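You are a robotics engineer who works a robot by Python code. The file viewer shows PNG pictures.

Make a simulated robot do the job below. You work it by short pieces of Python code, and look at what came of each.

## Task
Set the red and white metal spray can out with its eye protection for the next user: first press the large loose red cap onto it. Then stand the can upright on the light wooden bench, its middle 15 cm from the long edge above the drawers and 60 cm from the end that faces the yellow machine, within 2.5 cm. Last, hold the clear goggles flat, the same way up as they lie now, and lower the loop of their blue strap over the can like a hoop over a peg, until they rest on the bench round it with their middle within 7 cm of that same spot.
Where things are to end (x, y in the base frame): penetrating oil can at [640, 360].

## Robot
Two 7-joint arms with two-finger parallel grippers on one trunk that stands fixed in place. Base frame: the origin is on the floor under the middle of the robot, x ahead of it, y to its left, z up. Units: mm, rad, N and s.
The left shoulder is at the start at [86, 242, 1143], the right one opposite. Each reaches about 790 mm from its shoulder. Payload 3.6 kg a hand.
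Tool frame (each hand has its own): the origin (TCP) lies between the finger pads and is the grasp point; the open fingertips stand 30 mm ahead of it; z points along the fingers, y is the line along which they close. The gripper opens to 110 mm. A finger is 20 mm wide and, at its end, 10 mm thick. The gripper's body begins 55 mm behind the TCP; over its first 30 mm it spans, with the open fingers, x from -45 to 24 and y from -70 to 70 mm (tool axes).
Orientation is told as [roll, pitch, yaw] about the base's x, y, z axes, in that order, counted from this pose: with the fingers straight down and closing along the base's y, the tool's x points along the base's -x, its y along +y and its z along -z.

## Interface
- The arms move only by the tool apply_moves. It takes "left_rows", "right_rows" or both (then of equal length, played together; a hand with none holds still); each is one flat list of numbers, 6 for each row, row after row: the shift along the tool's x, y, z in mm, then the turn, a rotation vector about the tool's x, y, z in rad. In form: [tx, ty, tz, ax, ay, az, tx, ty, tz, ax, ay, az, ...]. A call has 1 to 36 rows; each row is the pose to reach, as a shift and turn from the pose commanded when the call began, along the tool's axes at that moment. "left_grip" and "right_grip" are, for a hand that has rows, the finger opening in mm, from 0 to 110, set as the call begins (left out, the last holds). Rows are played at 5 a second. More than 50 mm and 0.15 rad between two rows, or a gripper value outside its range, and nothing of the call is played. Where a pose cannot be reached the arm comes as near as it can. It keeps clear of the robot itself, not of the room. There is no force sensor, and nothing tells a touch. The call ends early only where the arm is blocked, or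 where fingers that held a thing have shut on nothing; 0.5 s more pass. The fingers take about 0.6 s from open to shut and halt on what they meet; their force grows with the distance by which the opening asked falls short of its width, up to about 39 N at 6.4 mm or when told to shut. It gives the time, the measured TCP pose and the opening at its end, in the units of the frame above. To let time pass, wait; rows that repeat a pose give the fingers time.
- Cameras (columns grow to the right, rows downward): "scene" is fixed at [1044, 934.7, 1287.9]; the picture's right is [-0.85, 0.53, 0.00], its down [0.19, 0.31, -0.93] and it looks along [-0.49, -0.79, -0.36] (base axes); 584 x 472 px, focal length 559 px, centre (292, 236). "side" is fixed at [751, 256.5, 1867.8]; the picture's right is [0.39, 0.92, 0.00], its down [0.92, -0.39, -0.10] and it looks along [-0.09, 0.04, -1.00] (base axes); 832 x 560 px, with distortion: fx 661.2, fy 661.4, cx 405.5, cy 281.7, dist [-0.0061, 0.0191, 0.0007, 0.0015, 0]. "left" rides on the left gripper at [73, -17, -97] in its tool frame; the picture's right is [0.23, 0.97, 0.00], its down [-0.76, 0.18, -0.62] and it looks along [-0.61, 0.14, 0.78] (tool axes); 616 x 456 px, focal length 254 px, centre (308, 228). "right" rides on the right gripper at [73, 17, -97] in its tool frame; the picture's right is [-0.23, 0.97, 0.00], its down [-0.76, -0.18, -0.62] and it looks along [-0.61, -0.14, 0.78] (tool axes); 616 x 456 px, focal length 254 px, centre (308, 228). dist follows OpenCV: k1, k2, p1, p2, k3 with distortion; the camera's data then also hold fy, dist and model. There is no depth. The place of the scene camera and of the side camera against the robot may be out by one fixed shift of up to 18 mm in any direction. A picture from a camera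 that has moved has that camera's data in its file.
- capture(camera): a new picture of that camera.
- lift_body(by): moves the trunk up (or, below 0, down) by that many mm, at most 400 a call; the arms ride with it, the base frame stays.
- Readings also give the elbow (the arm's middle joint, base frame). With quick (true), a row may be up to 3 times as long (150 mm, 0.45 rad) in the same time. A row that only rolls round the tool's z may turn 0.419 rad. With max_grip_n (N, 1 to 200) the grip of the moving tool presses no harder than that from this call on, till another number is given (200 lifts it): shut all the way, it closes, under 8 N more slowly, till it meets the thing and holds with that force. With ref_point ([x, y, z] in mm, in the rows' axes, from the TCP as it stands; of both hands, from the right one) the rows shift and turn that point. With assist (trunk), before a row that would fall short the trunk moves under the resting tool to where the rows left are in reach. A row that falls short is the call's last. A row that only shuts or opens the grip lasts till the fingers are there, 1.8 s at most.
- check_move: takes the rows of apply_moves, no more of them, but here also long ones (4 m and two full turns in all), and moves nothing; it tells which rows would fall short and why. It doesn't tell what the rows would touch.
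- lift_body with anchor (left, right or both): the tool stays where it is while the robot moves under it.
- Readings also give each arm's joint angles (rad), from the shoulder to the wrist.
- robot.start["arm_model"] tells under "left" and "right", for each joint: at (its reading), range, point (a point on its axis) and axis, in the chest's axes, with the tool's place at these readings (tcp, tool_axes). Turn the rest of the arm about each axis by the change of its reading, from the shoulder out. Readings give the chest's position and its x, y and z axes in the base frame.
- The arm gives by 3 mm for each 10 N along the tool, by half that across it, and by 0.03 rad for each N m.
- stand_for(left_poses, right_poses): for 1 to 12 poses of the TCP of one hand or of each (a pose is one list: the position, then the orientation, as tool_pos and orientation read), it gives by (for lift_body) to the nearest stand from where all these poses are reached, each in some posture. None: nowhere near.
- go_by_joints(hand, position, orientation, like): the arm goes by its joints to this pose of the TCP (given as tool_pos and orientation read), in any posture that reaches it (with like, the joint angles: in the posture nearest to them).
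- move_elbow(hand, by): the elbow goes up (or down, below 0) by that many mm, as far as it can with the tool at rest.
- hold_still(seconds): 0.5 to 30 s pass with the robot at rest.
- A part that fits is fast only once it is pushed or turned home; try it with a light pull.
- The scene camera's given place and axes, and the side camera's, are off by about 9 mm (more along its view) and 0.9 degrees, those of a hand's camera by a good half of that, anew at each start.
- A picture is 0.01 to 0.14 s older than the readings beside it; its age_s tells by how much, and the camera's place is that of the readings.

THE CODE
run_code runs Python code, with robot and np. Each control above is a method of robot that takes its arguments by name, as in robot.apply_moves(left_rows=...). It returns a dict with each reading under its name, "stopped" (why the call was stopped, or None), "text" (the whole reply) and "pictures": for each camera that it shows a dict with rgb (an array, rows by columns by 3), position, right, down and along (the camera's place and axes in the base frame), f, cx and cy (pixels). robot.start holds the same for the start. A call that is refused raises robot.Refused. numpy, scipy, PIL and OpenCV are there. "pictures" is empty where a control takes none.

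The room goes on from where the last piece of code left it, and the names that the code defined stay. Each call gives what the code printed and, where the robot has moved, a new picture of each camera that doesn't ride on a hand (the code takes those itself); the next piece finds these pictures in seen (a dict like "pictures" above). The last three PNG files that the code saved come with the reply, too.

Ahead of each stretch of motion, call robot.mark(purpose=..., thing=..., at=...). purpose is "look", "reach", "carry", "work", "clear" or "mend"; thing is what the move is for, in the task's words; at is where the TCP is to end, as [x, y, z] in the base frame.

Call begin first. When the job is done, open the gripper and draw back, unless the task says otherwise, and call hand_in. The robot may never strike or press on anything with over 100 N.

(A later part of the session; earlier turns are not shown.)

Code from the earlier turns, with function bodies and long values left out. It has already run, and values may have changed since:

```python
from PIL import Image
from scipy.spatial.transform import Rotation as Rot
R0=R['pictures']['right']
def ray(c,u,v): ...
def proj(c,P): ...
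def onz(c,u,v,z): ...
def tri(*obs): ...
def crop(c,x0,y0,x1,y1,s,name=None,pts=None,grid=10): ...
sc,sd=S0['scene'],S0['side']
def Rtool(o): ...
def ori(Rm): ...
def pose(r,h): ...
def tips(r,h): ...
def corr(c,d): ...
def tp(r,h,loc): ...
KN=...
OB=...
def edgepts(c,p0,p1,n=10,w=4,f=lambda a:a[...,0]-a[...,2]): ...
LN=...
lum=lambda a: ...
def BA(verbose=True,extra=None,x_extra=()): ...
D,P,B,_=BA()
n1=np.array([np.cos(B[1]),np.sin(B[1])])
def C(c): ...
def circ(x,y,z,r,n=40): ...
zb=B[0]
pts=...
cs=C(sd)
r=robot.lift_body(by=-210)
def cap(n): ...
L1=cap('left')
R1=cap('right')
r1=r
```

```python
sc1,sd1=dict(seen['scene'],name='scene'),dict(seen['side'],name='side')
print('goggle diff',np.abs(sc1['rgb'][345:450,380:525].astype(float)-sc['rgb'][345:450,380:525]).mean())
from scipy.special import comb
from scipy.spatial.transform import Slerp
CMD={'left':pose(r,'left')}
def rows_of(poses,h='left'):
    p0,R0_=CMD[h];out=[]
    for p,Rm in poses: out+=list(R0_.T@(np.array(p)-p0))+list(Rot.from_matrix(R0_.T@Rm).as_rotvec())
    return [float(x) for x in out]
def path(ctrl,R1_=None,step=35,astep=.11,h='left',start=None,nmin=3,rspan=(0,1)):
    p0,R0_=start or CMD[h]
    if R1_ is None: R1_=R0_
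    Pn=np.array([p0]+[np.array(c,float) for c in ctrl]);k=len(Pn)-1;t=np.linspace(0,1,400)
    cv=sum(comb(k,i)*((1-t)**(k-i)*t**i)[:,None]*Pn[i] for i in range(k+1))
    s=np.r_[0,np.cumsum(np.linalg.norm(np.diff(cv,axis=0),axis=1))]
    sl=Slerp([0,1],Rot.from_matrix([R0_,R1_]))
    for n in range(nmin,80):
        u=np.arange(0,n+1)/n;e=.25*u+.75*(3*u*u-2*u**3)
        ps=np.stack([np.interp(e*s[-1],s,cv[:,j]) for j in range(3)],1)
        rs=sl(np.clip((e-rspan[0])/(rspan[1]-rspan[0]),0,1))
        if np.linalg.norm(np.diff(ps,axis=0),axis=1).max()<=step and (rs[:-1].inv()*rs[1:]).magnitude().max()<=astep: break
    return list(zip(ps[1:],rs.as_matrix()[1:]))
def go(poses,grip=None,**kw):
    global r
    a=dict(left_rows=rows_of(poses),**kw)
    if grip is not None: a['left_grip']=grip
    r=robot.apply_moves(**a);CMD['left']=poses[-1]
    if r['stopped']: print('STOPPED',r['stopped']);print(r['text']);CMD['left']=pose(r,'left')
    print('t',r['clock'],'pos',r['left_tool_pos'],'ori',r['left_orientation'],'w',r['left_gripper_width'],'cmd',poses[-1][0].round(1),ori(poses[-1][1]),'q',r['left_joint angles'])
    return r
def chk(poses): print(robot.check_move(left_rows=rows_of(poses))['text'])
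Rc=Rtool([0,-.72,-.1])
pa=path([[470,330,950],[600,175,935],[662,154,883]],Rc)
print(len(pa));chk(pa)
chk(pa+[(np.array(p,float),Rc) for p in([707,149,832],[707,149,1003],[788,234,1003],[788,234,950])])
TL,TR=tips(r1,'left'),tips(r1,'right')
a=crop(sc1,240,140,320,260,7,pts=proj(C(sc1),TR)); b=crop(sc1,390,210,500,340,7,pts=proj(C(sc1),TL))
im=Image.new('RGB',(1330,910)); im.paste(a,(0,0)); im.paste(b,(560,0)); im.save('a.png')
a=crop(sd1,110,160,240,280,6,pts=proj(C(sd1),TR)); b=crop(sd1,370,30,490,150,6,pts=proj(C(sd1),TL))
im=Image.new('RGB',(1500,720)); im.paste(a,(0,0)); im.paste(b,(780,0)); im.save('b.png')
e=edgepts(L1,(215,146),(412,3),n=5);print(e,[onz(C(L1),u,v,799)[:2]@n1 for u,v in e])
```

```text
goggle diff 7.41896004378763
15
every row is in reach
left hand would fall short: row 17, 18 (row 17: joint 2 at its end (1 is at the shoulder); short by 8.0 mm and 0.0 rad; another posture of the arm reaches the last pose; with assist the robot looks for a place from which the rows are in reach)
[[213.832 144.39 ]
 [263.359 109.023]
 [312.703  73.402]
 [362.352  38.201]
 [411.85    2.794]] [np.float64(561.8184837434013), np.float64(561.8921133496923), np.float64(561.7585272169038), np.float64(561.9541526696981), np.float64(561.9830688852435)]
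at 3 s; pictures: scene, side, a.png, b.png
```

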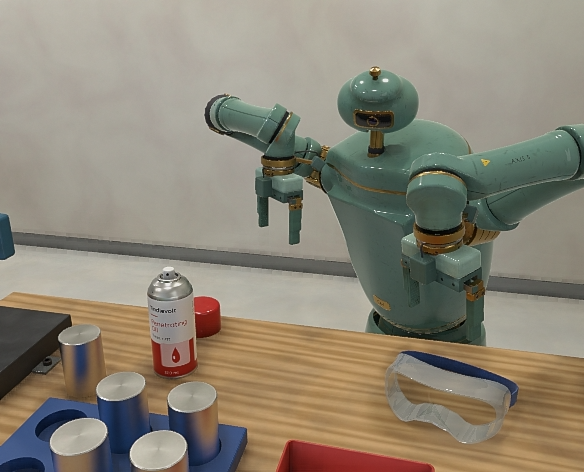

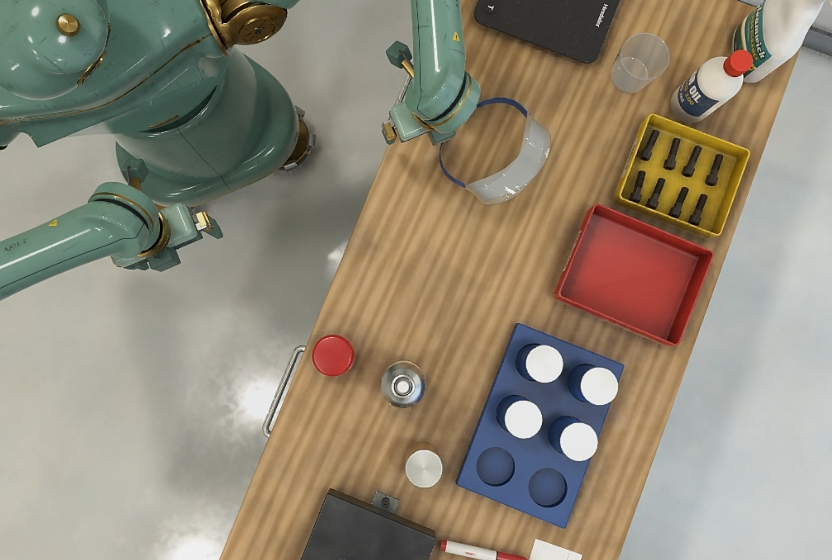

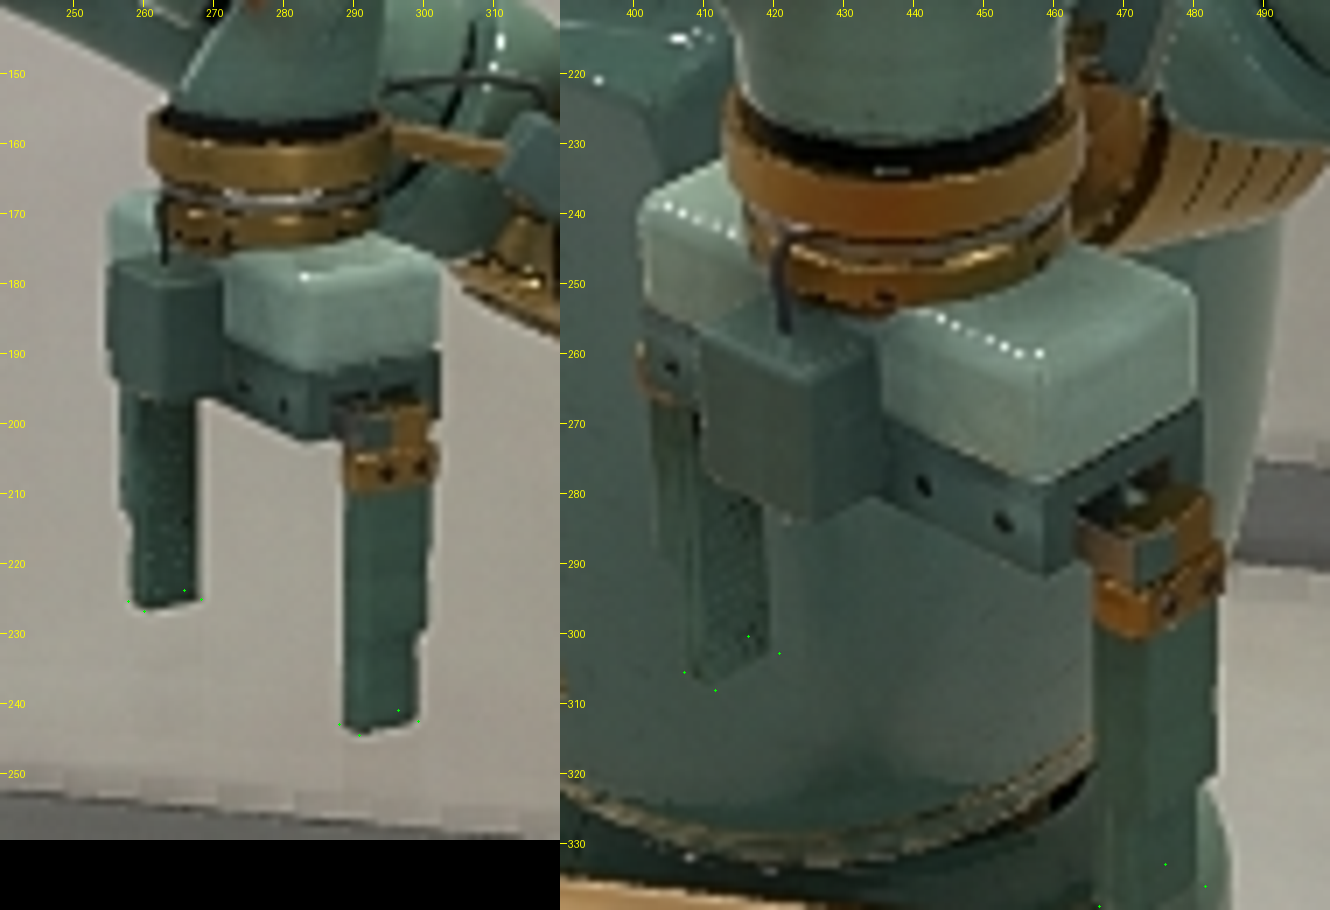

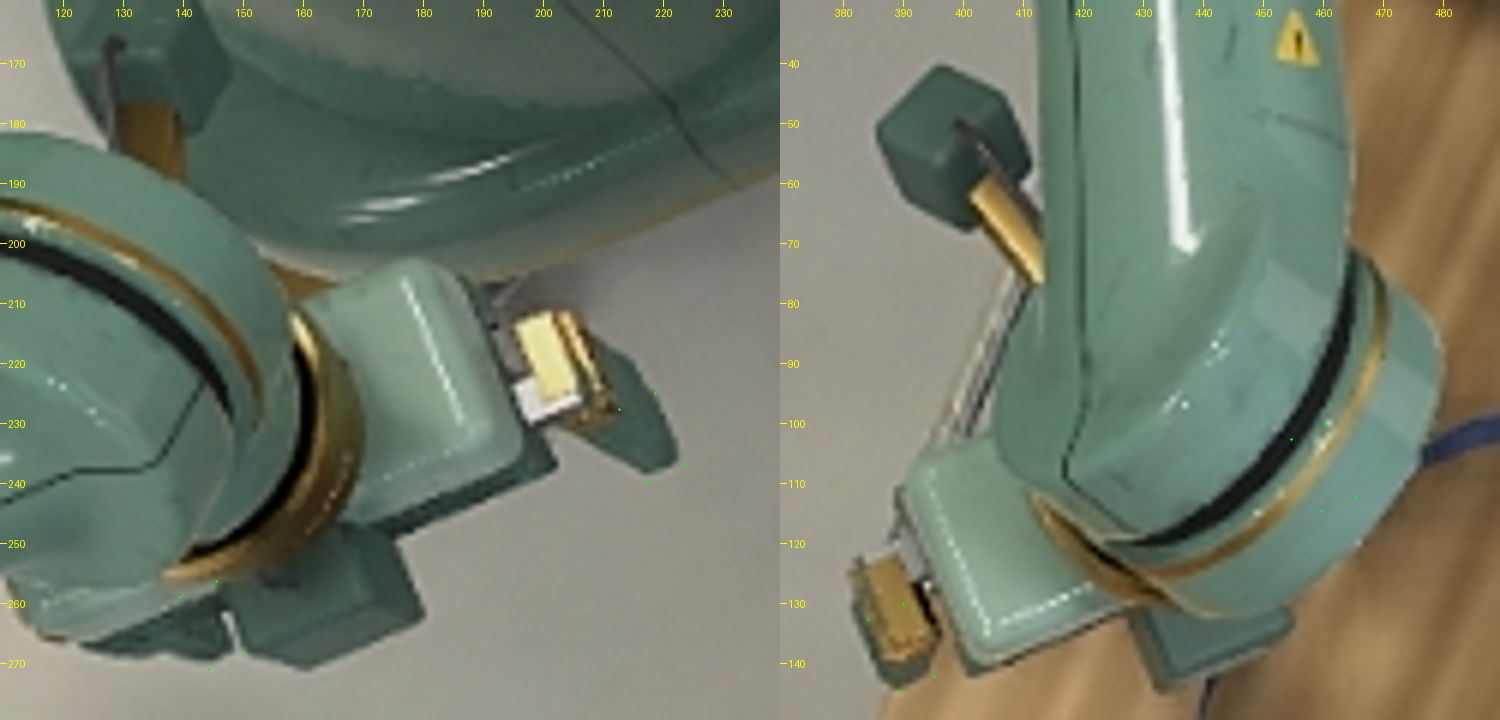

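```python
AM=robot.start['arm_model']['left'];QL=np.array(AM['range']);Q0=np.array(AM['at']);AP=np.array(AM['point']);AX=np.array(AM['axis']);AX/=np.linalg.norm(AX,axis=1)[:,None]
CH=(np.array(r['chest position']),np.array(r['chest axes']).T)
def rv(a,t):
    K=np.array([[0,-a[2],a[1]],[a[2],0,-a[0]],[-a[1],a[0],0]]);return np.eye(3)+np.sin(t)*K+(1-np.cos(t))*K@K
def fk(q):
    Rm=CH[1].copy();t=CH[0].copy();ps=[];ax=[]
    for i in range(7):
        ps.append(Rm@AP[i]+t);ax.append(Rm@AX[i])
        Ri=rv(AX[i],q[i]-Q0[i]);t=t+Rm@(AP[i]-Ri@AP[i]);Rm=Rm@Ri
    return Rm@np.array(AM['tcp'])+t,Rm@np.array(AM['tool_axes']).T,np.array(ps),np.array(ax)
def ik(p,Rm,q,it=60):
    q=np.array(q,float)
    for _ in range(it):
        pp,RR,ps,ax=fk(q);e=np.r_[(p-pp)/300,Rot.from_matrix(Rm@RR.T).as_rotvec()]
        if np.linalg.norm(e)<1e-4: break
        J=np.vstack([np.cross(ax,pp-ps).T/300,ax.T])
        dq=J.T@np.linalg.solve(J@J.T+1e-4*np.eye(6),e);q+=dq*min(1,.4/np.abs(dq).max())
    return q,np.linalg.norm(e)
def marg(q): return np.minimum(q-QL[:,0],QL[:,1]-q).min()
def selfm(p,Rm,q,n=25,ds=.1):
    out=[]
    q,e=ik(p,Rm,q)
    if e>1e-3: return []
    for sg in(1,-1):
        qq=q.copy();prev=None;o=[]
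        for _ in range(n):
            pp,RR,ps,ax=fk(qq);J=np.vstack([np.cross(ax,pp-ps).T/300,ax.T]);nv=np.linalg.svd(J)[2][-1]
            nv*=sg if prev is None else np.sign(nv@prev);prev=nv
            qq,e=ik(p,Rm,qq+ds*nv);o.append(qq)
        out.append(o)
    return out[1][::-1]+[q]+out[0]
qn=np.array(r['left_joint angles']);print(fk(qn)[0],ori(fk(qn)[1]),fk(qn)[2][3])
q=qn
for p,Rm in pa: q,e=ik(p,Rm,q)
for p in([707,149,832],[707,149,1003],[788,234,1003],[788,234,950],[634,360,950]):
    sm=selfm(np.array(p,float),Rc,q,n=15,ds=.2);print(p)
    for s in sm[::2]: print('  ',s.round(2),round(marg(s),2),fk(s)[2][3].round())
    q=max(sm,key=marg)
```

```text
[443.801 421.61  893.535] [-0.001  0.188  0.002] [ 200.303  490.266 1116.314]
[707, 149, 832]
   [-1.62  2.73  2.43  1.82  1.35 -2.18  1.46] -0.47 [445. 349. 803.]
   [-1.45  2.59  2.18  1.82  1.41 -1.97  1.52] -0.3 [446. 384. 849.]
   [-1.26  2.51  1.92  1.82  1.45 -1.77  1.55] -0.1 [445. 404. 897.]
   [-1.05  2.47  1.64  1.82  1.47 -1.57  1.57] 0.09 [441. 412. 945.]
   [-0.84  2.48  1.37  1.82  1.49 -1.37  1.59] 0.08 [435. 410. 993.]
   [-0.63  2.54  1.1   1.82  1.51 -1.16  1.61] 0.03 [ 426.  397. 1040.]
   [-0.45  2.64  0.85  1.82  1.53 -0.94  1.62] -0.08 [ 416.  371. 1085.]
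   [-0.31  2.79  0.62  1.82  1.55 -0.69  1.63] -0.22 [ 404.  332. 1126.]
   [-0.2   2.97  0.41  1.82  1.58 -0.43  1.63] -0.41 [ 390.  281. 1155.]
   [-0.13  3.18  0.22  1.82  1.64 -0.16  1.59] -0.61 [ 377.  224. 1169.]
   [-0.11  3.27  0.15  1.82  1.85 -0.05  1.4 ] -0.7 [ 372.  197. 1170.]
   [-0.11  3.29  0.13  1.82  2.13 -0.03  1.12] -0.72 [ 371.  191. 1170.]
   [-0.11  3.3   0.12  1.82  2.42 -0.02  0.84] -0.73 [ 370.  189. 1170.]
   [-0.11  3.3   0.12  1.82  2.7  -0.01  0.56] -0.74 [ 370.  188. 1170.]
   [-0.11  3.3   0.12  1.82  2.98 -0.01  0.28] -0.74 [ 370.  187. 1170.]
   [-0.11  3.31  0.11  1.82  3.27 -0.01 -0.01] -0.74 [ 370.  186. 1170.]
[707, 149, 1003]
   [ 0.14  3.24  0.15  1.57  3.27 -0.6   0.26] -0.67 [ 304.  207. 1213.]
   [ 0.12  3.14  0.26  1.57  2.98 -0.63  0.49] -0.57 [ 310.  235. 1212.]
   [ 0.08  3.03  0.39  1.57  2.71 -0.69  0.71] -0.46 [ 319.  266. 1207.]
   [ 0.02  2.91  0.54  1.57  2.46 -0.81  0.92] -0.34 [ 332.  299. 1194.]
   [-0.07  2.78  0.74  1.57  2.27 -0.97  1.09] -0.22 [ 350.  332. 1174.]
   [-0.2   2.68  0.96  1.57  2.12 -1.17  1.23] -0.11 [ 371.  360. 1144.]
   [-0.37  2.6   1.21  1.57  2.02 -1.38  1.33] -0.04 [ 394.  378. 1110.]
   [-0.55  2.57  1.48  1.57  1.95 -1.59  1.41] -0.0 [ 415.  386. 1073.]
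   [-0.73  2.57  1.74  1.57  1.89 -1.81  1.47] -0.01 [ 436.  385. 1035.]
   [-0.91  2.62  2.    1.57  1.85 -2.04  1.53] -0.05 [454. 374. 996.]
   [-1.06  2.71  2.25  1.57  1.82 -2.29  1.6 ] -0.14 [470. 352. 959.]
   [-1.19  2.83  2.48  1.57  1.81 -2.56  1.67] -0.26 [482. 321. 926.]
   [-1.27  2.95  2.66  1.57  1.85 -2.84  1.78] -0.39 [488. 286. 902.]
   [-1.3   3.02  2.74  1.57  2.01 -3.11  1.97] -0.45 [489. 269. 894.]
   [-1.29  2.99  2.71  1.57  2.25 -3.32  2.2 ] -0.46 [489. 275. 897.]
   [-1.26  2.93  2.64  1.57  2.51 -3.49  2.43] -0.63 [487. 292. 905.]
[788, 234, 1003]
   [-1.18  3.4   3.6   1.18  0.41 -2.32  0.49] -1.03 [485. 173. 930.]
   [-1.23  3.29  3.4   1.18  0.68 -2.4   0.66] -0.84 [489. 202. 919.]
   [-1.25  3.16  3.2   1.18  0.94 -2.42  0.83] -0.63 [492. 236. 913.]
   [-1.24  3.02  2.96  1.18  1.19 -2.38  0.96] -0.45 [490. 275. 916.]
   [-1.19  2.87  2.7   1.18  1.39 -2.25  1.04] -0.3 [483. 314. 929.]
   [-1.1   2.73  2.42  1.18  1.54 -2.08  1.06] -0.17 [473. 347. 953.]
   [-0.97  2.64  2.13  1.18  1.67 -1.89  1.06] -0.07 [459. 370. 981.]
   [-0.83  2.58  1.84  1.18  1.79 -1.7   1.03] -0.02 [ 445.  382. 1012.]
   [-0.67  2.57  1.55  1.18  1.92 -1.52  0.98] -0.0 [ 431.  386. 1044.]
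   [-0.52  2.59  1.26  1.18  2.05 -1.35  0.92] -0.02 [ 417.  381. 1075.]
   [-0.38  2.65  0.99  1.18  2.21 -1.18  0.82] -0.08 [ 404.  368. 1105.]
   [-0.28  2.73  0.73  1.18  2.4  -1.02  0.7 ] -0.16 [ 393.  348. 1130.]
   [-0.2   2.83  0.51  1.18  2.63 -0.9   0.55] -0.27 [ 384.  323. 1150.]
   [-0.15  2.94  0.31  1.18  2.9  -0.82  0.38] -0.37 [ 378.  296. 1163.]
   [-0.13  3.04  0.14  1.18  3.19 -0.78  0.19] -0.47 [ 376.  268. 1170.]
   [-0.12  3.14 -0.02  1.18  3.48 -0.78  0.01] -0.62 [ 375.  241. 1172.]
[788, 234, 950]
   [-1.37  3.35  3.45  1.31  0.58 -2.33  0.55] -0.89 [483. 186. 875.]
   [-1.4   3.21  3.26  1.31  0.83 -2.37  0.74] -0.69 [485. 222. 866.]
   [-1.4   3.06  3.04  1.31  1.08 -2.35  0.9 ] -0.49 [485. 265. 866.]
   [-1.36  2.89  2.79  1.31  1.28 -2.24  1.01] -0.32 [480. 310. 878.]
   [-1.28  2.73  2.52  1.31  1.44 -2.08  1.06] -0.17 [472. 349. 902.]
   [-1.15  2.62  2.24  1.31  1.56 -1.89  1.08] -0.05 [461. 378. 933.]
   [-1.    2.54  1.96  1.31  1.66 -1.7   1.07] 0.02 [449. 395. 968.]
   [-0.83  2.51  1.66  1.31  1.76 -1.51  1.05] 0.06 [ 436.  402. 1003.]
   [-0.66  2.52  1.37  1.31  1.87 -1.33  1.01] 0.05 [ 425.  401. 1038.]
   [-0.5   2.56  1.09  1.31  1.99 -1.15  0.94] 0.0 [ 413.  390. 1072.]
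   [-0.37  2.64  0.83  1.31  2.15 -0.97  0.85] -0.08 [ 403.  372. 1104.]
   [-0.27  2.74  0.6   1.31  2.35 -0.81  0.71] -0.18 [ 394.  347. 1129.]
   [-0.21  2.85  0.4   1.31  2.59 -0.69  0.53] -0.29 [ 388.  319. 1147.]
   [-0.17  2.95  0.25  1.31  2.87 -0.62  0.33] -0.39 [ 385.  292. 1158.]
   [-0.16  3.05  0.11  1.31  3.16 -0.58  0.12] -0.48 [ 383.  266. 1164.]
   [-0.15  3.14 -0.02  1.31  3.47 -0.59 -0.08] -0.6 [ 383.  241. 1165.]
[634, 360, 950]
   [ 0.35  2.67 -0.08  1.92  2.75 -0.45  0.11] -0.11 [ 240.  384. 1199.]
   [ 0.35  2.56  0.    1.92  2.48 -0.53  0.36] 0.0 [ 237.  412. 1184.]
   [ 0.34  2.42  0.12  1.92  2.26 -0.67  0.59] 0.15 [ 237.  445. 1158.]
   [ 0.29  2.25  0.29  1.92  2.11 -0.88  0.76] 0.32 [ 242.  479. 1122.]
   [ 0.17  2.09  0.52  1.92  2.02 -1.09  0.88] 0.47 [ 252.  504. 1082.]
   [-0.01  1.99  0.79  1.92  1.97 -1.26  0.96] 0.58 [ 263.  518. 1047.]
   [-0.24  1.92  1.08  1.92  1.95 -1.4   1.01] 0.59 [ 274.  525. 1020.]
   [-0.48  1.9   1.37  1.92  1.94 -1.52  1.04] 0.59 [284. 528. 997.]
   [-0.72  1.89  1.67  1.92  1.93 -1.62  1.08] 0.43 [294. 528. 977.]
   [-0.97  1.91  1.96  1.92  1.93 -1.74  1.11] 0.19 [305. 526. 957.]
   [-1.2   1.96  2.25  1.92  1.93 -1.87  1.16] -0.04 [319. 521. 933.]
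   [-1.39  2.05  2.52  1.92  1.94 -2.05  1.22] -0.24 [337. 510. 905.]
   [-1.53  2.18  2.76  1.92  1.97 -2.29  1.3 ] -0.38 [360. 491. 875.]
   [-1.6   2.33  2.93  1.92  2.05 -2.57  1.42] -0.45 [384. 464. 849.]
   [-1.63  2.44  3.04  1.92  2.19 -2.86  1.6 ] -0.48 [401. 441. 833.]
   [-1.63  2.48  3.07  1.92  2.4  -3.11  1.81] -0.51 [407. 432. 829.]
at 3 s; pictures: none, as the robot has not moved
```

```python
qs=np.array([-.7,2.4,1.5,1.4,1.8,-1.4,1.1])
def best(p,Rm,q=qs):
    sm=selfm(np.array(p,float),Rm,q,n=10,ds=.2)
    if not sm: return None
    s=max(sm,key=marg);return round(marg(s),2),s.round(2),fk(s)[2][3].round()
for yaw in(-.3,-.5,-.65,-.8):
    for p in([707,152,832],[720,165,1003],[788,236,1003],[634,362,950]):
        print(yaw,p,best(p,Rtool([0,-.75,yaw])))
for yaw,p in((-1.12,[565,535,860]),(-1.12,[565,535,1040]),(-1.12,[705,395,1040]),(-.8,[690,415,1040]),(-.8,[690,415,860])):
    print(yaw,p,best(p,Rtool([0,-.85,yaw])))
Rc=Rtool([0,-.75,-.5]);Rc2=Rtool([0,-.75,-.6])
fw=np.array([np.cos(-.5),np.sin(-.5),0])
pg=np.array([713.5,148.5,832])-6.5*fw;pre=pg-Rc[:,2]*75
pa=path([[470,340,940],pre-Rc[:,2]*80],Rc);pa=path([[470,340,940],pre-Rc[:,2]*80,pre],Rc)
print(pre,len(pa))
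chk(pa+[(pg,Rc),(pg+[5,5,171],Rc2)]+[(np.array(p,float),Rc2) for p in([788,237,1003],[788,237,945],[634,364,965])])
```

```text
-0.3 [707, 152, 832] (np.float64(0.17), array([-0.88,  2.4 ,  1.42,  1.84,  1.47, -1.21,  1.3 ]), array([423., 431., 979.]))
-0.3 [720, 165, 1003] (np.float64(0.08), array([-0.62,  2.49,  1.55,  1.54,  1.94, -1.48,  1.08]), array([ 413.,  408., 1051.]))
-0.3 [788, 236, 1003] (np.float64(0.05), array([-0.7 ,  2.52,  1.59,  1.18,  1.98, -1.43,  0.7 ]), array([ 427.,  400., 1035.]))
-0.3 [634, 362, 950] (np.float64(0.63), array([-0.05,  1.92,  0.83,  1.88,  2.07, -1.2 ,  0.63]), array([ 257.,  527., 1028.]))
-0.5 [707, 152, 832] (np.float64(0.21), array([-0.94,  2.35,  1.49,  1.81,  1.57, -1.1 ,  0.95]), array([416., 443., 965.]))
-0.5 [720, 165, 1003] (np.float64(0.11), array([-0.67,  2.45,  1.61,  1.5 ,  2.04, -1.43,  0.79]), array([ 413.,  417., 1039.]))
-0.5 [788, 236, 1003] (np.float64(0.05), array([-0.67,  2.51,  1.52,  1.09,  2.19, -1.37,  0.38]), array([ 424.,  401., 1040.]))
-0.5 [634, 362, 950] (np.float64(0.67), array([-0.46,  1.84,  1.32,  1.8 ,  2.2 , -1.36,  0.4 ]), array([272., 534., 989.]))
-0.65 [707, 152, 832] (np.float64(0.23), array([-0.88,  2.34,  1.4 ,  1.76,  1.71, -0.96,  0.65]), array([411., 446., 977.]))
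-0.65 [720, 165, 1003] (np.float64(0.12), array([-0.62,  2.44,  1.52,  1.45,  2.18, -1.33,  0.53]), array([ 407.,  419., 1047.]))
-0.65 [788, 236, 1003] (np.float64(0.04), array([-0.7 ,  2.53,  1.57,  1.  ,  2.31, -1.43,  0.18]), array([ 429.,  396., 1034.]))
-0.65 [634, 362, 950] (np.float64(0.53), array([-0.62,  1.85,  1.5 ,  1.72,  2.32, -1.43,  0.22]), array([280., 533., 979.]))
-0.8 [707, 152, 832] (np.float64(0.24), array([-0.91,  2.33,  1.44,  1.7 ,  1.88, -0.95,  0.36]), array([410., 448., 969.]))
-0.8 [720, 165, 1003] (np.float64(0.12), array([-0.65,  2.45,  1.56,  1.38,  2.3 , -1.36,  0.32]), array([ 411.,  418., 1040.]))
-0.8 [788, 236, 1003] (np.float64(-0.0), array([-0.73,  2.57,  1.61,  0.87,  2.44, -1.52, -0.01]), array([ 437.,  386., 1031.]))
-0.8 [634, 362, 950] (np.float64(0.41), array([-0.66,  1.87,  1.53,  1.64,  2.45, -1.49,  0.03]), array([287., 531., 978.]))
-1.12 [565, 535, 860] (np.float64(-0.09), array([-1.24,  1.69,  1.94,  1.15,  2.94, -1.97, -0.68]), array([244., 548., 929.]))
-1.12 [565, 535, 1040] (np.float64(-0.44), array([-0.59,  2.  ,  1.82,  0.71,  3.3 , -2.75,  0.06]), array([ 310.,  513., 1010.]))
-1.12 [705, 395, 1040] (np.float64(0.13), array([-0.79,  2.41,  2.12,  0.55,  2.73, -2.32, -0.17]), array([ 411.,  431., 1020.]))
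-0.8 [690, 415, 1040] (np.float64(0.31), array([-0.77,  2.14,  1.92,  1.04,  2.55, -1.86, -0.02]), array([355., 490., 999.]))
-0.8 [690, 415, 860] (np.float64(0.32), array([-0.84,  1.9 ,  1.39,  1.38,  2.54, -1.19, -0.48]), array([303., 527., 957.]))
[662.931 176.126 886.877] 14
every row is in reach
at 3 s; pictures: scene, side
```

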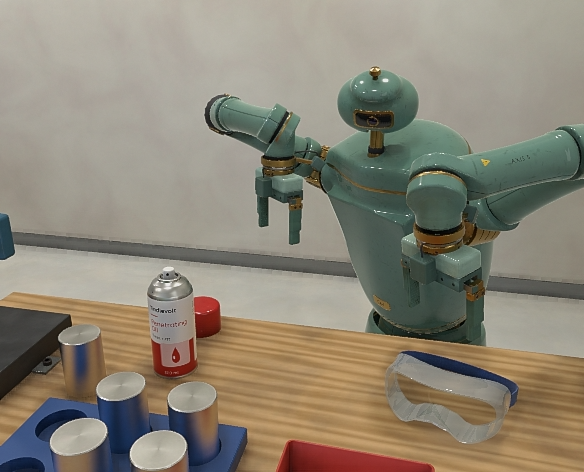

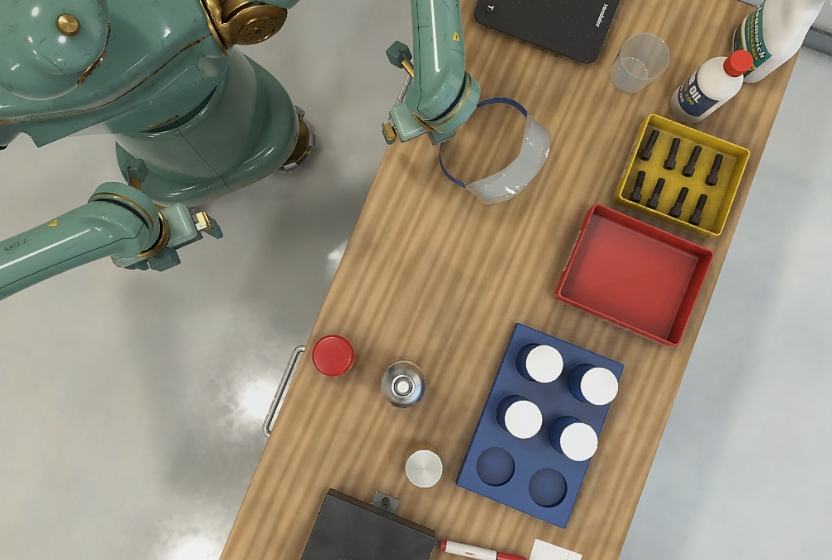

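```python
YW=-.4;Rc=Rtool([0,-.75,YW]);fw=np.array([np.cos(YW),np.sin(YW),0])
pg=np.array([713.5,148.5,832])-6.5*fw;pre=pg-Rc[:,2]*60
pa=path([[470,340,940],pre-Rc[:,2]*85,pre],Rc)
t=robot.check_move(left_rows=rows_of(pa+[(pg,Rc),(pg+[10,10,160],Rc)]+[(np.array(p,float),Rc) for p in([788,237,1006],[788,237,945],[634,364,965])]))['text'];print(t)
if t.startswith('every'):
    robot.mark(purpose='reach',thing='large loose red cap',at=pg.round().tolist())
    go(pa,grip=90);r2=r
    L2=cap('left')
    pts=np.vstack([circ(794.5,233.2,799,32),circ(794.5,233.2,926,32),circ(794.5,233.2,960,8),circ(713.5,148.5,799,32),circ(713.5,148.5,841,32)])
    crop(L2,150,60,616,330,3,'l.png',pts=proj(C(L2),pts),grid=20)
```

```text
every row is in reach
t 7.3 pos [669.6, 164.8, 873.9] ori [0.001, -0.745, -0.405] w 90.0 cmd [669.8 167.  875.9] [ 0.   -0.75 -0.4 ] q [-0.361, 2.41, 0.902, 1.962, 1.658, -0.834, 1.136]
at 7 s; pictures: scene, side, l.png
```

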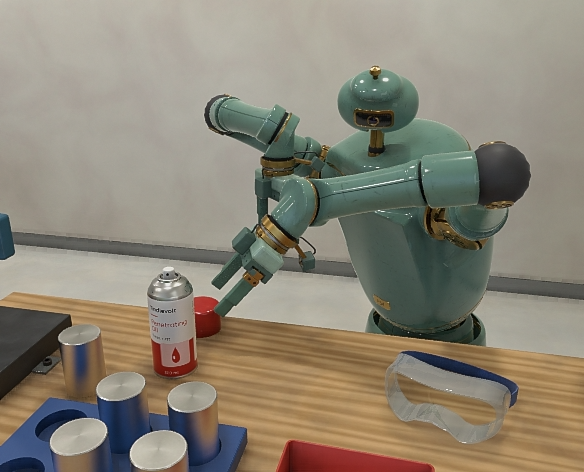

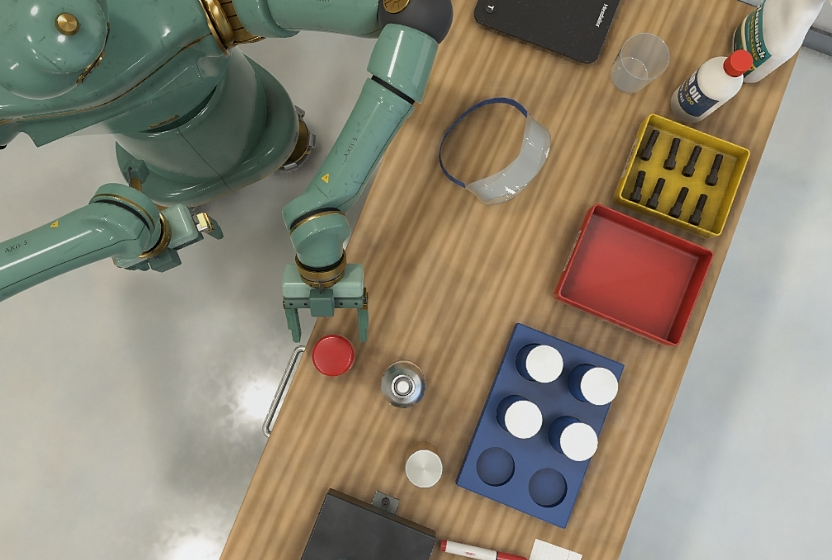

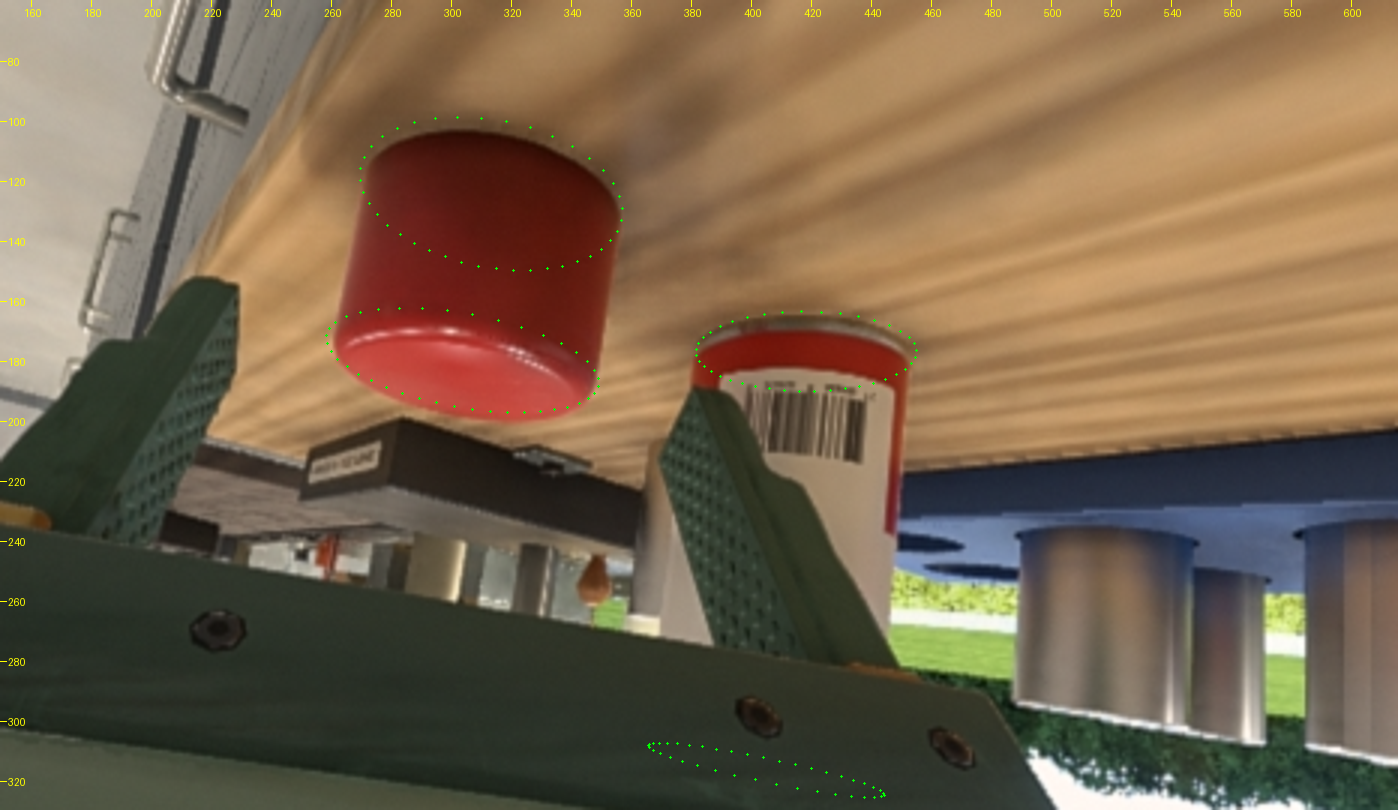

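```python
sc2,sd2=dict(seen['scene'],name='scene'),dict(seen['side'],name='side')
LN['front'].append((L1,edgepts(L1,(215,146),(412,3),n=5)))
grn=lambda a:a[...,1]
def rimpts(c,x,y,z,rad,angs,w=5,f=grn):
    out=[]
    for a in angs:
        p=proj(C(c),[[x+rad*np.cos(a+d),y+rad*np.sin(a+d),z] for d in(0,.01)])
        out.append(edgepts(c,p[0],p[1],n=1,w=w,f=f)[0])
    return np.array(out)
SIDE={'cap':[(L2,edgepts(L2,(269.5,120),(262,165),n=3,w=3,f=grn)),(L2,edgepts(L2,(355.5,137),(349,182),n=3,w=3,f=grn)),(sc,edgepts(sc,(219.5,307),(220.5,325),n=2,w=2,f=grn))],
'can':[(L2,edgepts(L2,(452,186),(450,212),n=2,w=3,f=grn)),(L2,np.array([[380.2,183],[380,187],[446.3,262]])),(sc,edgepts(sc,(147,300),(147.4,304),n=1,w=2,f=grn)),(sc,edgepts(sc,(151,345),(153,365),n=2,w=2,f=grn)),(sc,edgepts(sc,(193.4,302),(195,330),n=2,w=2,f=grn))]}
RIM=[(L2,rimpts(L2,713.5,148.5,801.5,31.5,np.radians(np.arange(105,225,20)),w=4)),(sc,rimpts(sc,713.5,148.5,800,32,np.radians([70,95,120]),w=2)),(R0,rimpts(R0,713.5,148.5,800,32,np.radians([160,190,220,250]),w=2))]
TOPC=rimpts(sd,713.5,148.5,839,31.5,np.radians([-20,-60,-100,-140,-180,-210]),w=2.5)
def ex(Cf,x,zb):
    out=[]
    for k,(cx,cy,rr) in(('cap',x[0:3]),('can',x[3:6])):
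        for c,pts in SIDE[k]:
            for u,v in pts:
                o,d=ray(Cf(c),u,v);dd=d[:2]/np.linalg.norm(d[:2]);w=np.array([cx,cy])-o[:2]
                out.append((abs(dd[0]*w[1]-dd[1]*w[0])-rr)/(.5*np.linalg.norm(w)/np.linalg.norm(d[:2])/c['f']))
    for c,pts in RIM:
        for u,v in pts: out.append((np.linalg.norm(onz(Cf(c),u,v,zb)[:2]-x[:2])-x[2])/(.7 if c is L2 else 1.5))
    for u,v in TOPC: out.append((np.linalg.norm(onz(Cf(sd),u,v,839)[:2]-x[:2])-x[2])/.7)
    out+=list((proj(Cf(sd),[x[3],x[4],x[6]])[0]-[402.5,386.3])/.3)+list((proj(Cf(sc),[x[3],x[4],x[6]])[0]-[168,268.3])/.3)
    return np.array(out)
OB.pop('nozzle');
KN+=[(L2,tp(r2,'left',[10,-45,30]),229,154.5,1),(L2,tp(r2,'left',[-10,45,30]),369,212.5,1),(L2,tp(r2,'left',[10,45,30]),381,188.5,1),
(sc1,tp(r1,'right',[0,-60,30]),263,225,.7),(sc1,tp(r1,'right',[0,60,30]),293.8,242.7,.7),(sc1,tp(r1,'left',[0,-60,30]),413.5,303.5,1)]
D,P,B,X=BA(extra=ex,x_extra=[713.5,148.5,32,794.5,233.2,32,960])
pts=np.vstack([circ(X[3],X[4],B[0],X[5]),circ(X[0],X[1],B[0],X[2]),circ(X[0],X[1],843,X[2]-3)])
crop(L2,150,60,616,330,3,'l.png',pts=proj(C(L2),pts),grid=20)
crop(sd2,270,270,440,420,7,'b.png',pts=proj(C(sd2),np.vstack([pts,tips(r2,'left')])))
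```

```text
scene [-3.556 -1.263  9.474] [ 0.019  1.33  -0.014]
side [ 0.29  -3.904 -1.774] [0.023 0.038 0.358]
left [ 1.976  2.482 -6.885] [-0.531  0.227 -0.185]
right [-1.595  4.539  8.155] [-0.258  0.004  0.215]
bench [ 799.186    0.784  561.562 1141.696  403.818] [0.638 0.002 0.46  1.731 2.301]
extra [715.718 148.329  31.199 796.064 232.633  31.679 961.239] [0.94  0.402 0.224 1.073 0.466 0.237 1.006]
cap [715.1 148.7 843.2] [1.1 0.9 1.5] [-0.2  0.2  0.1 -0.4 -0.2  0.4]
bc1 [784.9 435.2 822.7] [1.5 1.3 1.7] [-0.2 -0.4  0.5  0.3 -0.1 -1.2]
bc2 [973.9 246.5 824.2] [1.6 1.7 2.2] [0.3 0.  0.1 0.4]
cy1 [920.4 212.4 885.1] [1.6 1.6 2. ] [-0.4 -0.  -0.1 -0.4]
cy2 [851.4 434.2 897.9] [1.6 1.5 1.9] [-0.4  0.  -0.  -0.6]
cy3 [912.7 373.  896.1] [1.6 1.5 2. ] [-0.1 -0.  -0.  -0.1]
T [289.7 609.7 822.1] [1.4 2.  4.1] [-0.2  0.2  0.2  0.1]
bottle [566.3 854.  967.4] [1.4 2.3 2.1] [-0.2  0.3  0.4  0. ]
logo [373.9 776.  816.5] [1.7 3.2 4.6] [-0.  0.  0.  0.]
cup [480.  784.1 869.4] [1.5 2.6 3.4] [ 0.1 -0.1 -0.3 -0. ]
rc1 [769.8 506.5 850.1] [2.  2.  2.7] [-0.  0.  0. -0.]
rc2 [661.8 619.5 851.2] [2.1 1.8 2.8] [-0.5 -0.2  0.2  0.3 -0.2  1.1]
yc [562.6 768.8 836.7] [2.3 3.9 5.8] [ 0.2 -0.2 -0.3 -0.1]
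yc2 [665.8 666.7 829.7] [2.4 3.4 5.9] [ 0.2 -0.2 -0.4 -0.1]
se1 [482.  583.7 845. ] [1.6 1.5 2.2] [-0.5  0.3 -0.3  0.5  0.9  0.1]
known [ 0.4  2.2  0.8  0.5 -0.5  0.8  0.4 -0.3  0.7  0.8 -0.3 -0.8 -0.6  0.9
  0.1 -0.7  0.4 -0.2  0.1  0.5  0.2  0.3 -0.4  0.6  0.3 -0.1 -0.7 -1.2
 -0.9  0.9 -0.2 -1.4  0.4  0.4  0.2  0.   0.9  0.6]
front [-0.2  0.1  0.1 -0.4 -1.1 -1.5  0.3  0.9  1.  -0.1  0.7  0.1 -0.2 -0.
 -0.4]
back [ 0.3 -0.4  0.6 -0.  -0.7 -0.7]
end [-0.8 -0.   0.9 -0.   0.1  0.1]
extra rms 0.5758960648469104
at 7 s; pictures: l.png, b.png
```

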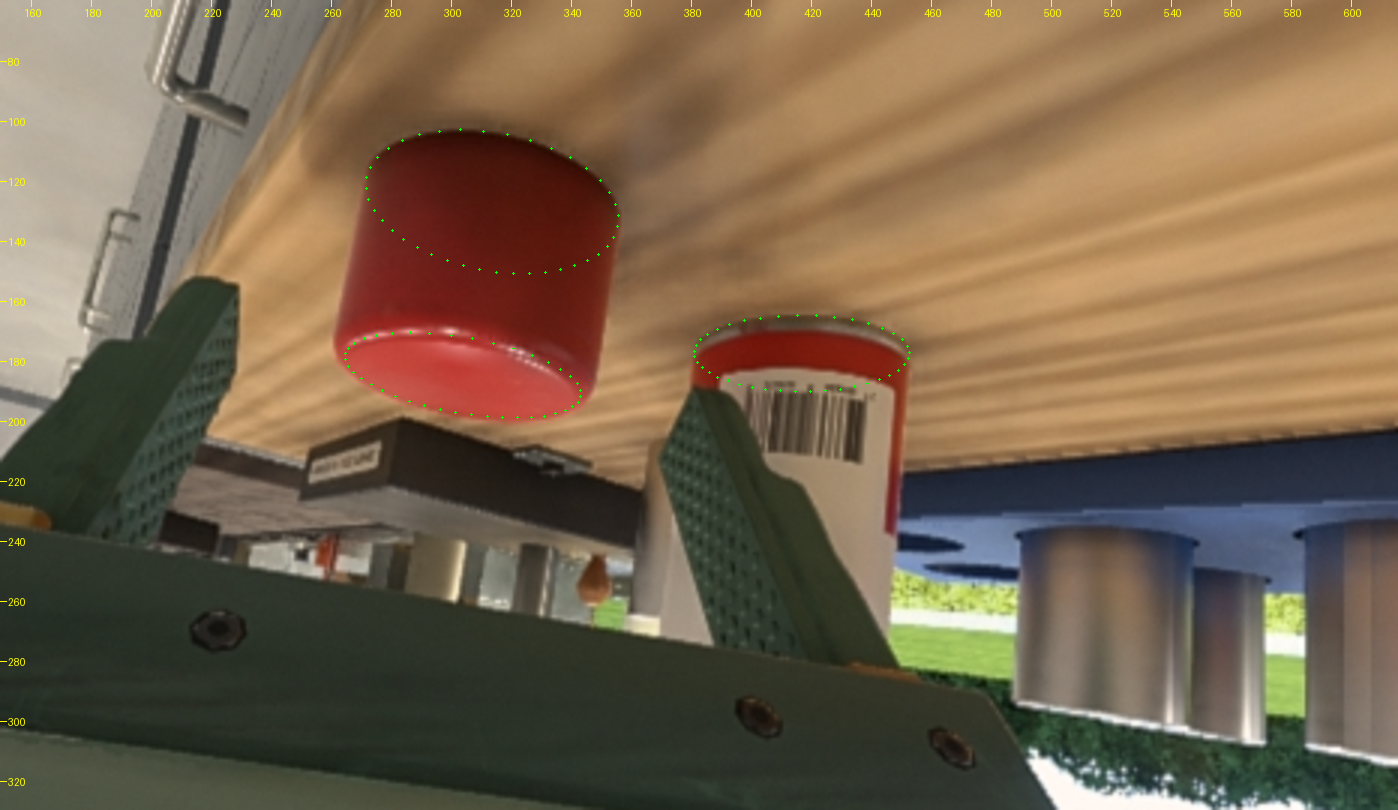

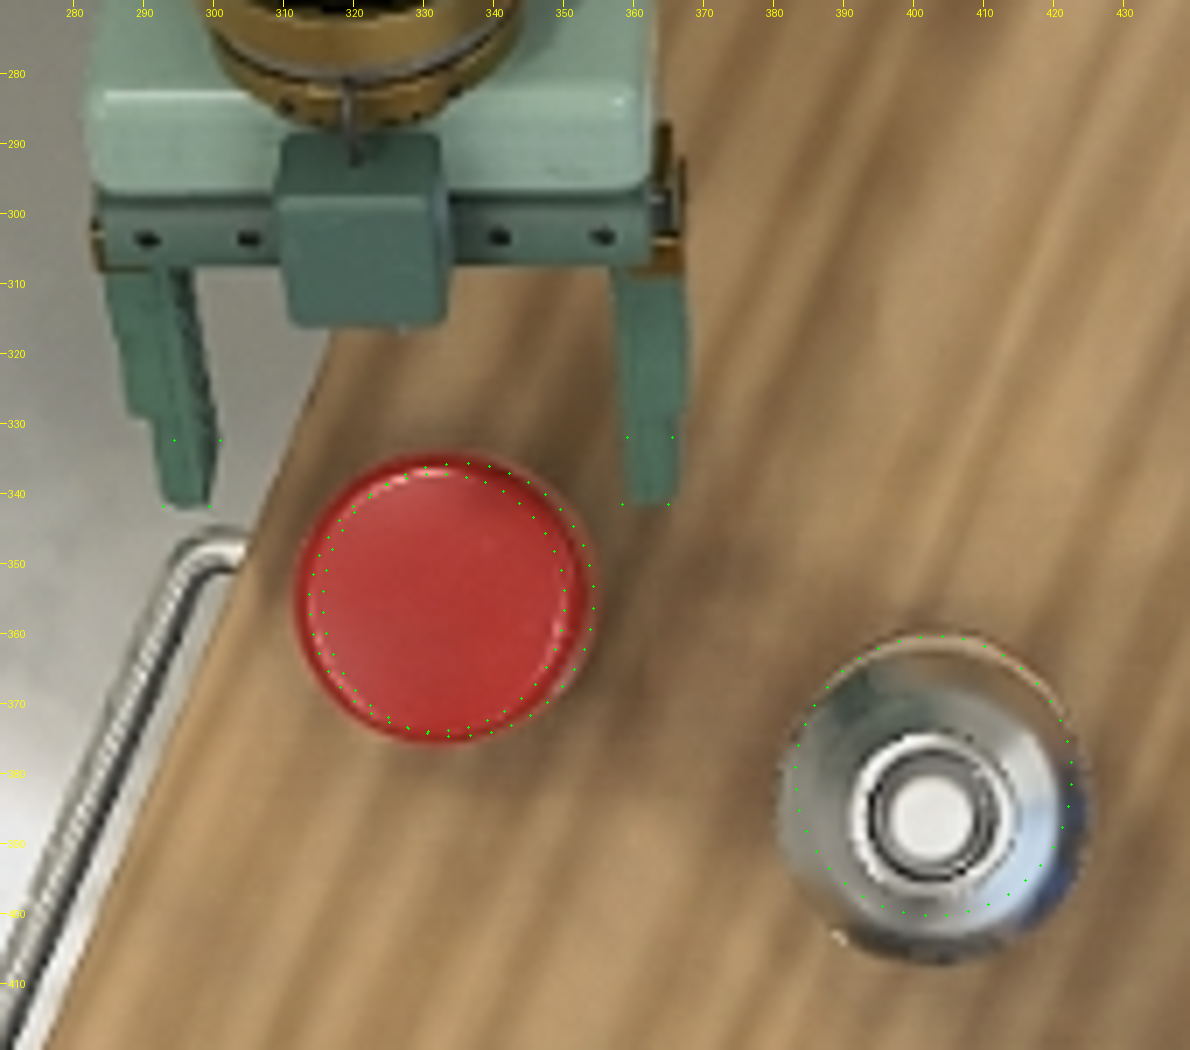

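```python
CMD['left']=pose(r,'left')
capc=np.array([715.6,148.3,799.3]);can=np.array([796.0,232.6,799.3])
pg=capc+[0,0,33]-6.5*fw
go(path([pg],Rc,step=18))
go([CMD['left']],grip=0);r3=r
L3=cap('left')
crop(L3,150,60,500,330,3,'l.png',pts=proj(C(L3),pts),grid=20)
```

```text
t 8.8 pos [708.8, 150.9, 831.6] ori [-0.003, -0.748, -0.391] w 90.0 cmd [709.6 150.8 832.3] [ 0.   -0.75 -0.4 ] q [-0.599, 2.461, 1.035, 1.82, 1.534, -0.855, 1.154]
t 9.8 pos [710.0, 151.6, 832.5] ori [-0.003, -0.748, -0.391] w 65.0 cmd [709.6 150.8 832.3] [ 0.   -0.75 -0.4 ] q [-0.597, 2.463, 1.033, 1.815, 1.541, -0.852, 1.148]
at 10 s; pictures: scene, side, l.png
```

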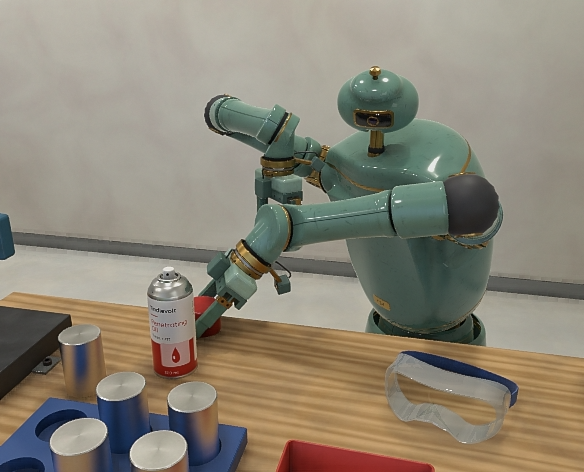

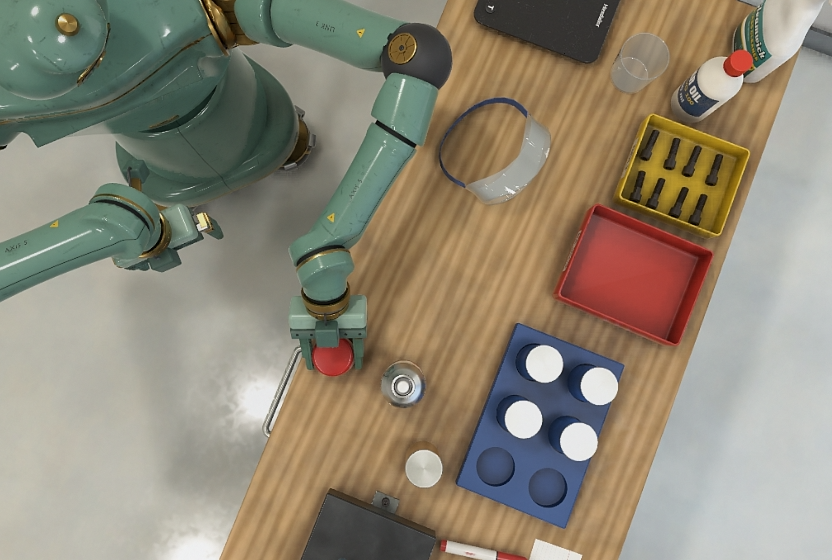

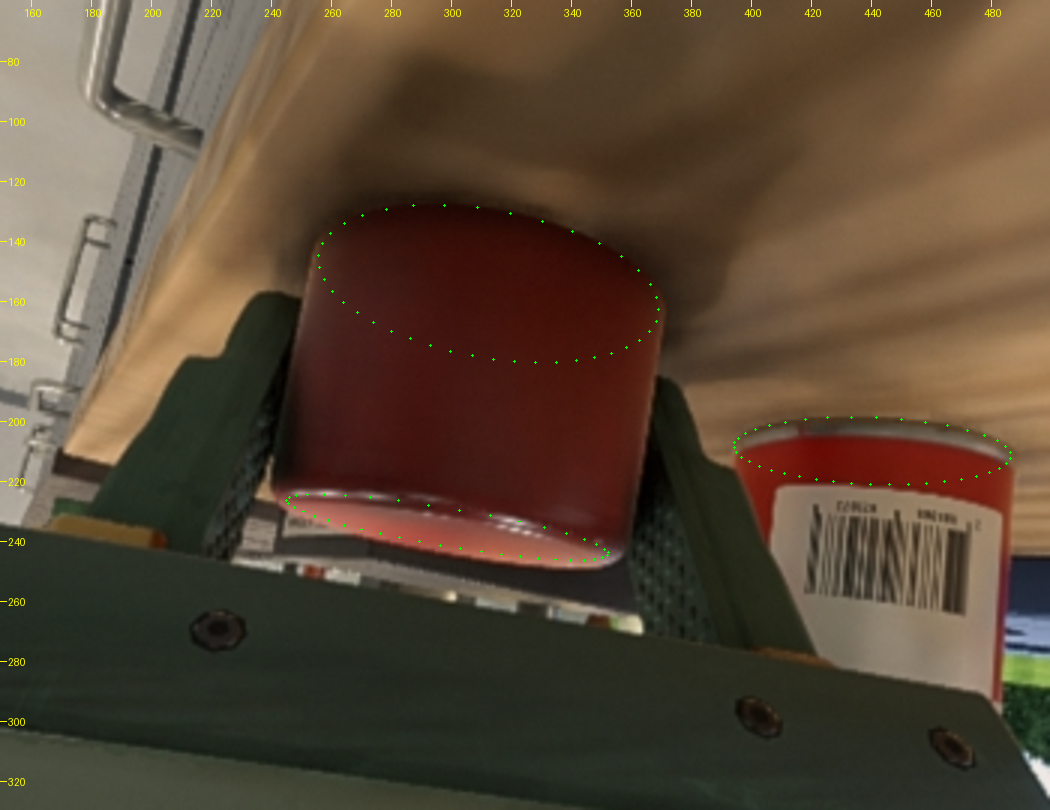

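```python
p3,R3=pose(r3,'left')
cap_loc=R3.T@(capc-p3);cap_ax=R3.T@np.array([0,0,1.])
CMD['left']=(p3,R3)
def tcp_for(bottom,Rm=R3): return np.array(bottom)-Rm@cap_loc
tg=tcp_for([can[0],can[1],968])
pa=path([p3+[0,0,120],p3+[5,5,195],tg+[-25,-25,16],tg],R3,step=30)
def canr(z): return np.interp(z,[0,928,938,950,950.1,961,961.1],[32,32,28,16,8.5,8.5,-99])
for p,_ in pa:
    b=p+R3@cap_loc;print(b.round(),round(np.linalg.norm(b[:2]-can[:2])-48-canr(b[2]),1))
t=robot.check_move(left_rows=rows_of(pa+[(tg-[0,0,60],R3)]))['text'];print(t)
if t.startswith('every'):
    robot.mark(purpose='carry',thing='large loose red cap',at=tg.round().tolist())
    go(pa);r4=r
    L4=cap('left');sc4=cap('scene');sd4=cap('side')
    def cappts(r):
        p,Rm=pose(r,'left');c0=np.vstack([circ(*capc,31.5),circ(capc[0],capc[1],843,28.5)])
        return (c0-p3)@R3@Rm.T+p
    canpts=np.vstack([circ(*can,31.7),circ(can[0],can[1],927,31.7),circ(can[0],can[1],961.2,8)])
    pts=np.vstack([cappts(r),canpts])
    crop(L4,180,0,460,270,4,'l.png',pts=proj(C(L4),pts),grid=20)
    crop(sc4,120,190,250,390,6,'a.png',pts=proj(C(sc4),pts))
    crop(sd4,350,330,460,430,8,'b.png',pts=proj(C(sd4),cappts(r)))
```

```text
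[716. 148. 809.] 36.5
[716. 148. 824.] 36.3
[716. 149. 846.] 35.8
[717. 150. 871.] 34.3
[719. 152. 899.] 31.0
[724. 157. 927.] 24.1
[733. 167. 954.] 34.4
[748. 182. 971.] 120.6
[765. 200. 977.] 96.1
[779. 215. 976.] 74.9
[790. 227. 971.] 59.5
[796. 233. 968.] 51.0
every row is in reach
t 13.0 pos [789.4, 236.1, 1001.5] ori [-0.003, -0.748, -0.391] w 65.0 cmd [ 790.4  235.9 1001.2] [-0.003 -0.748 -0.391] q [-0.532, 2.536, 1.248, 1.138, 2.241, -1.225, 0.461]
at 13 s; pictures: scene, side, l.png, a.png, b.png
```

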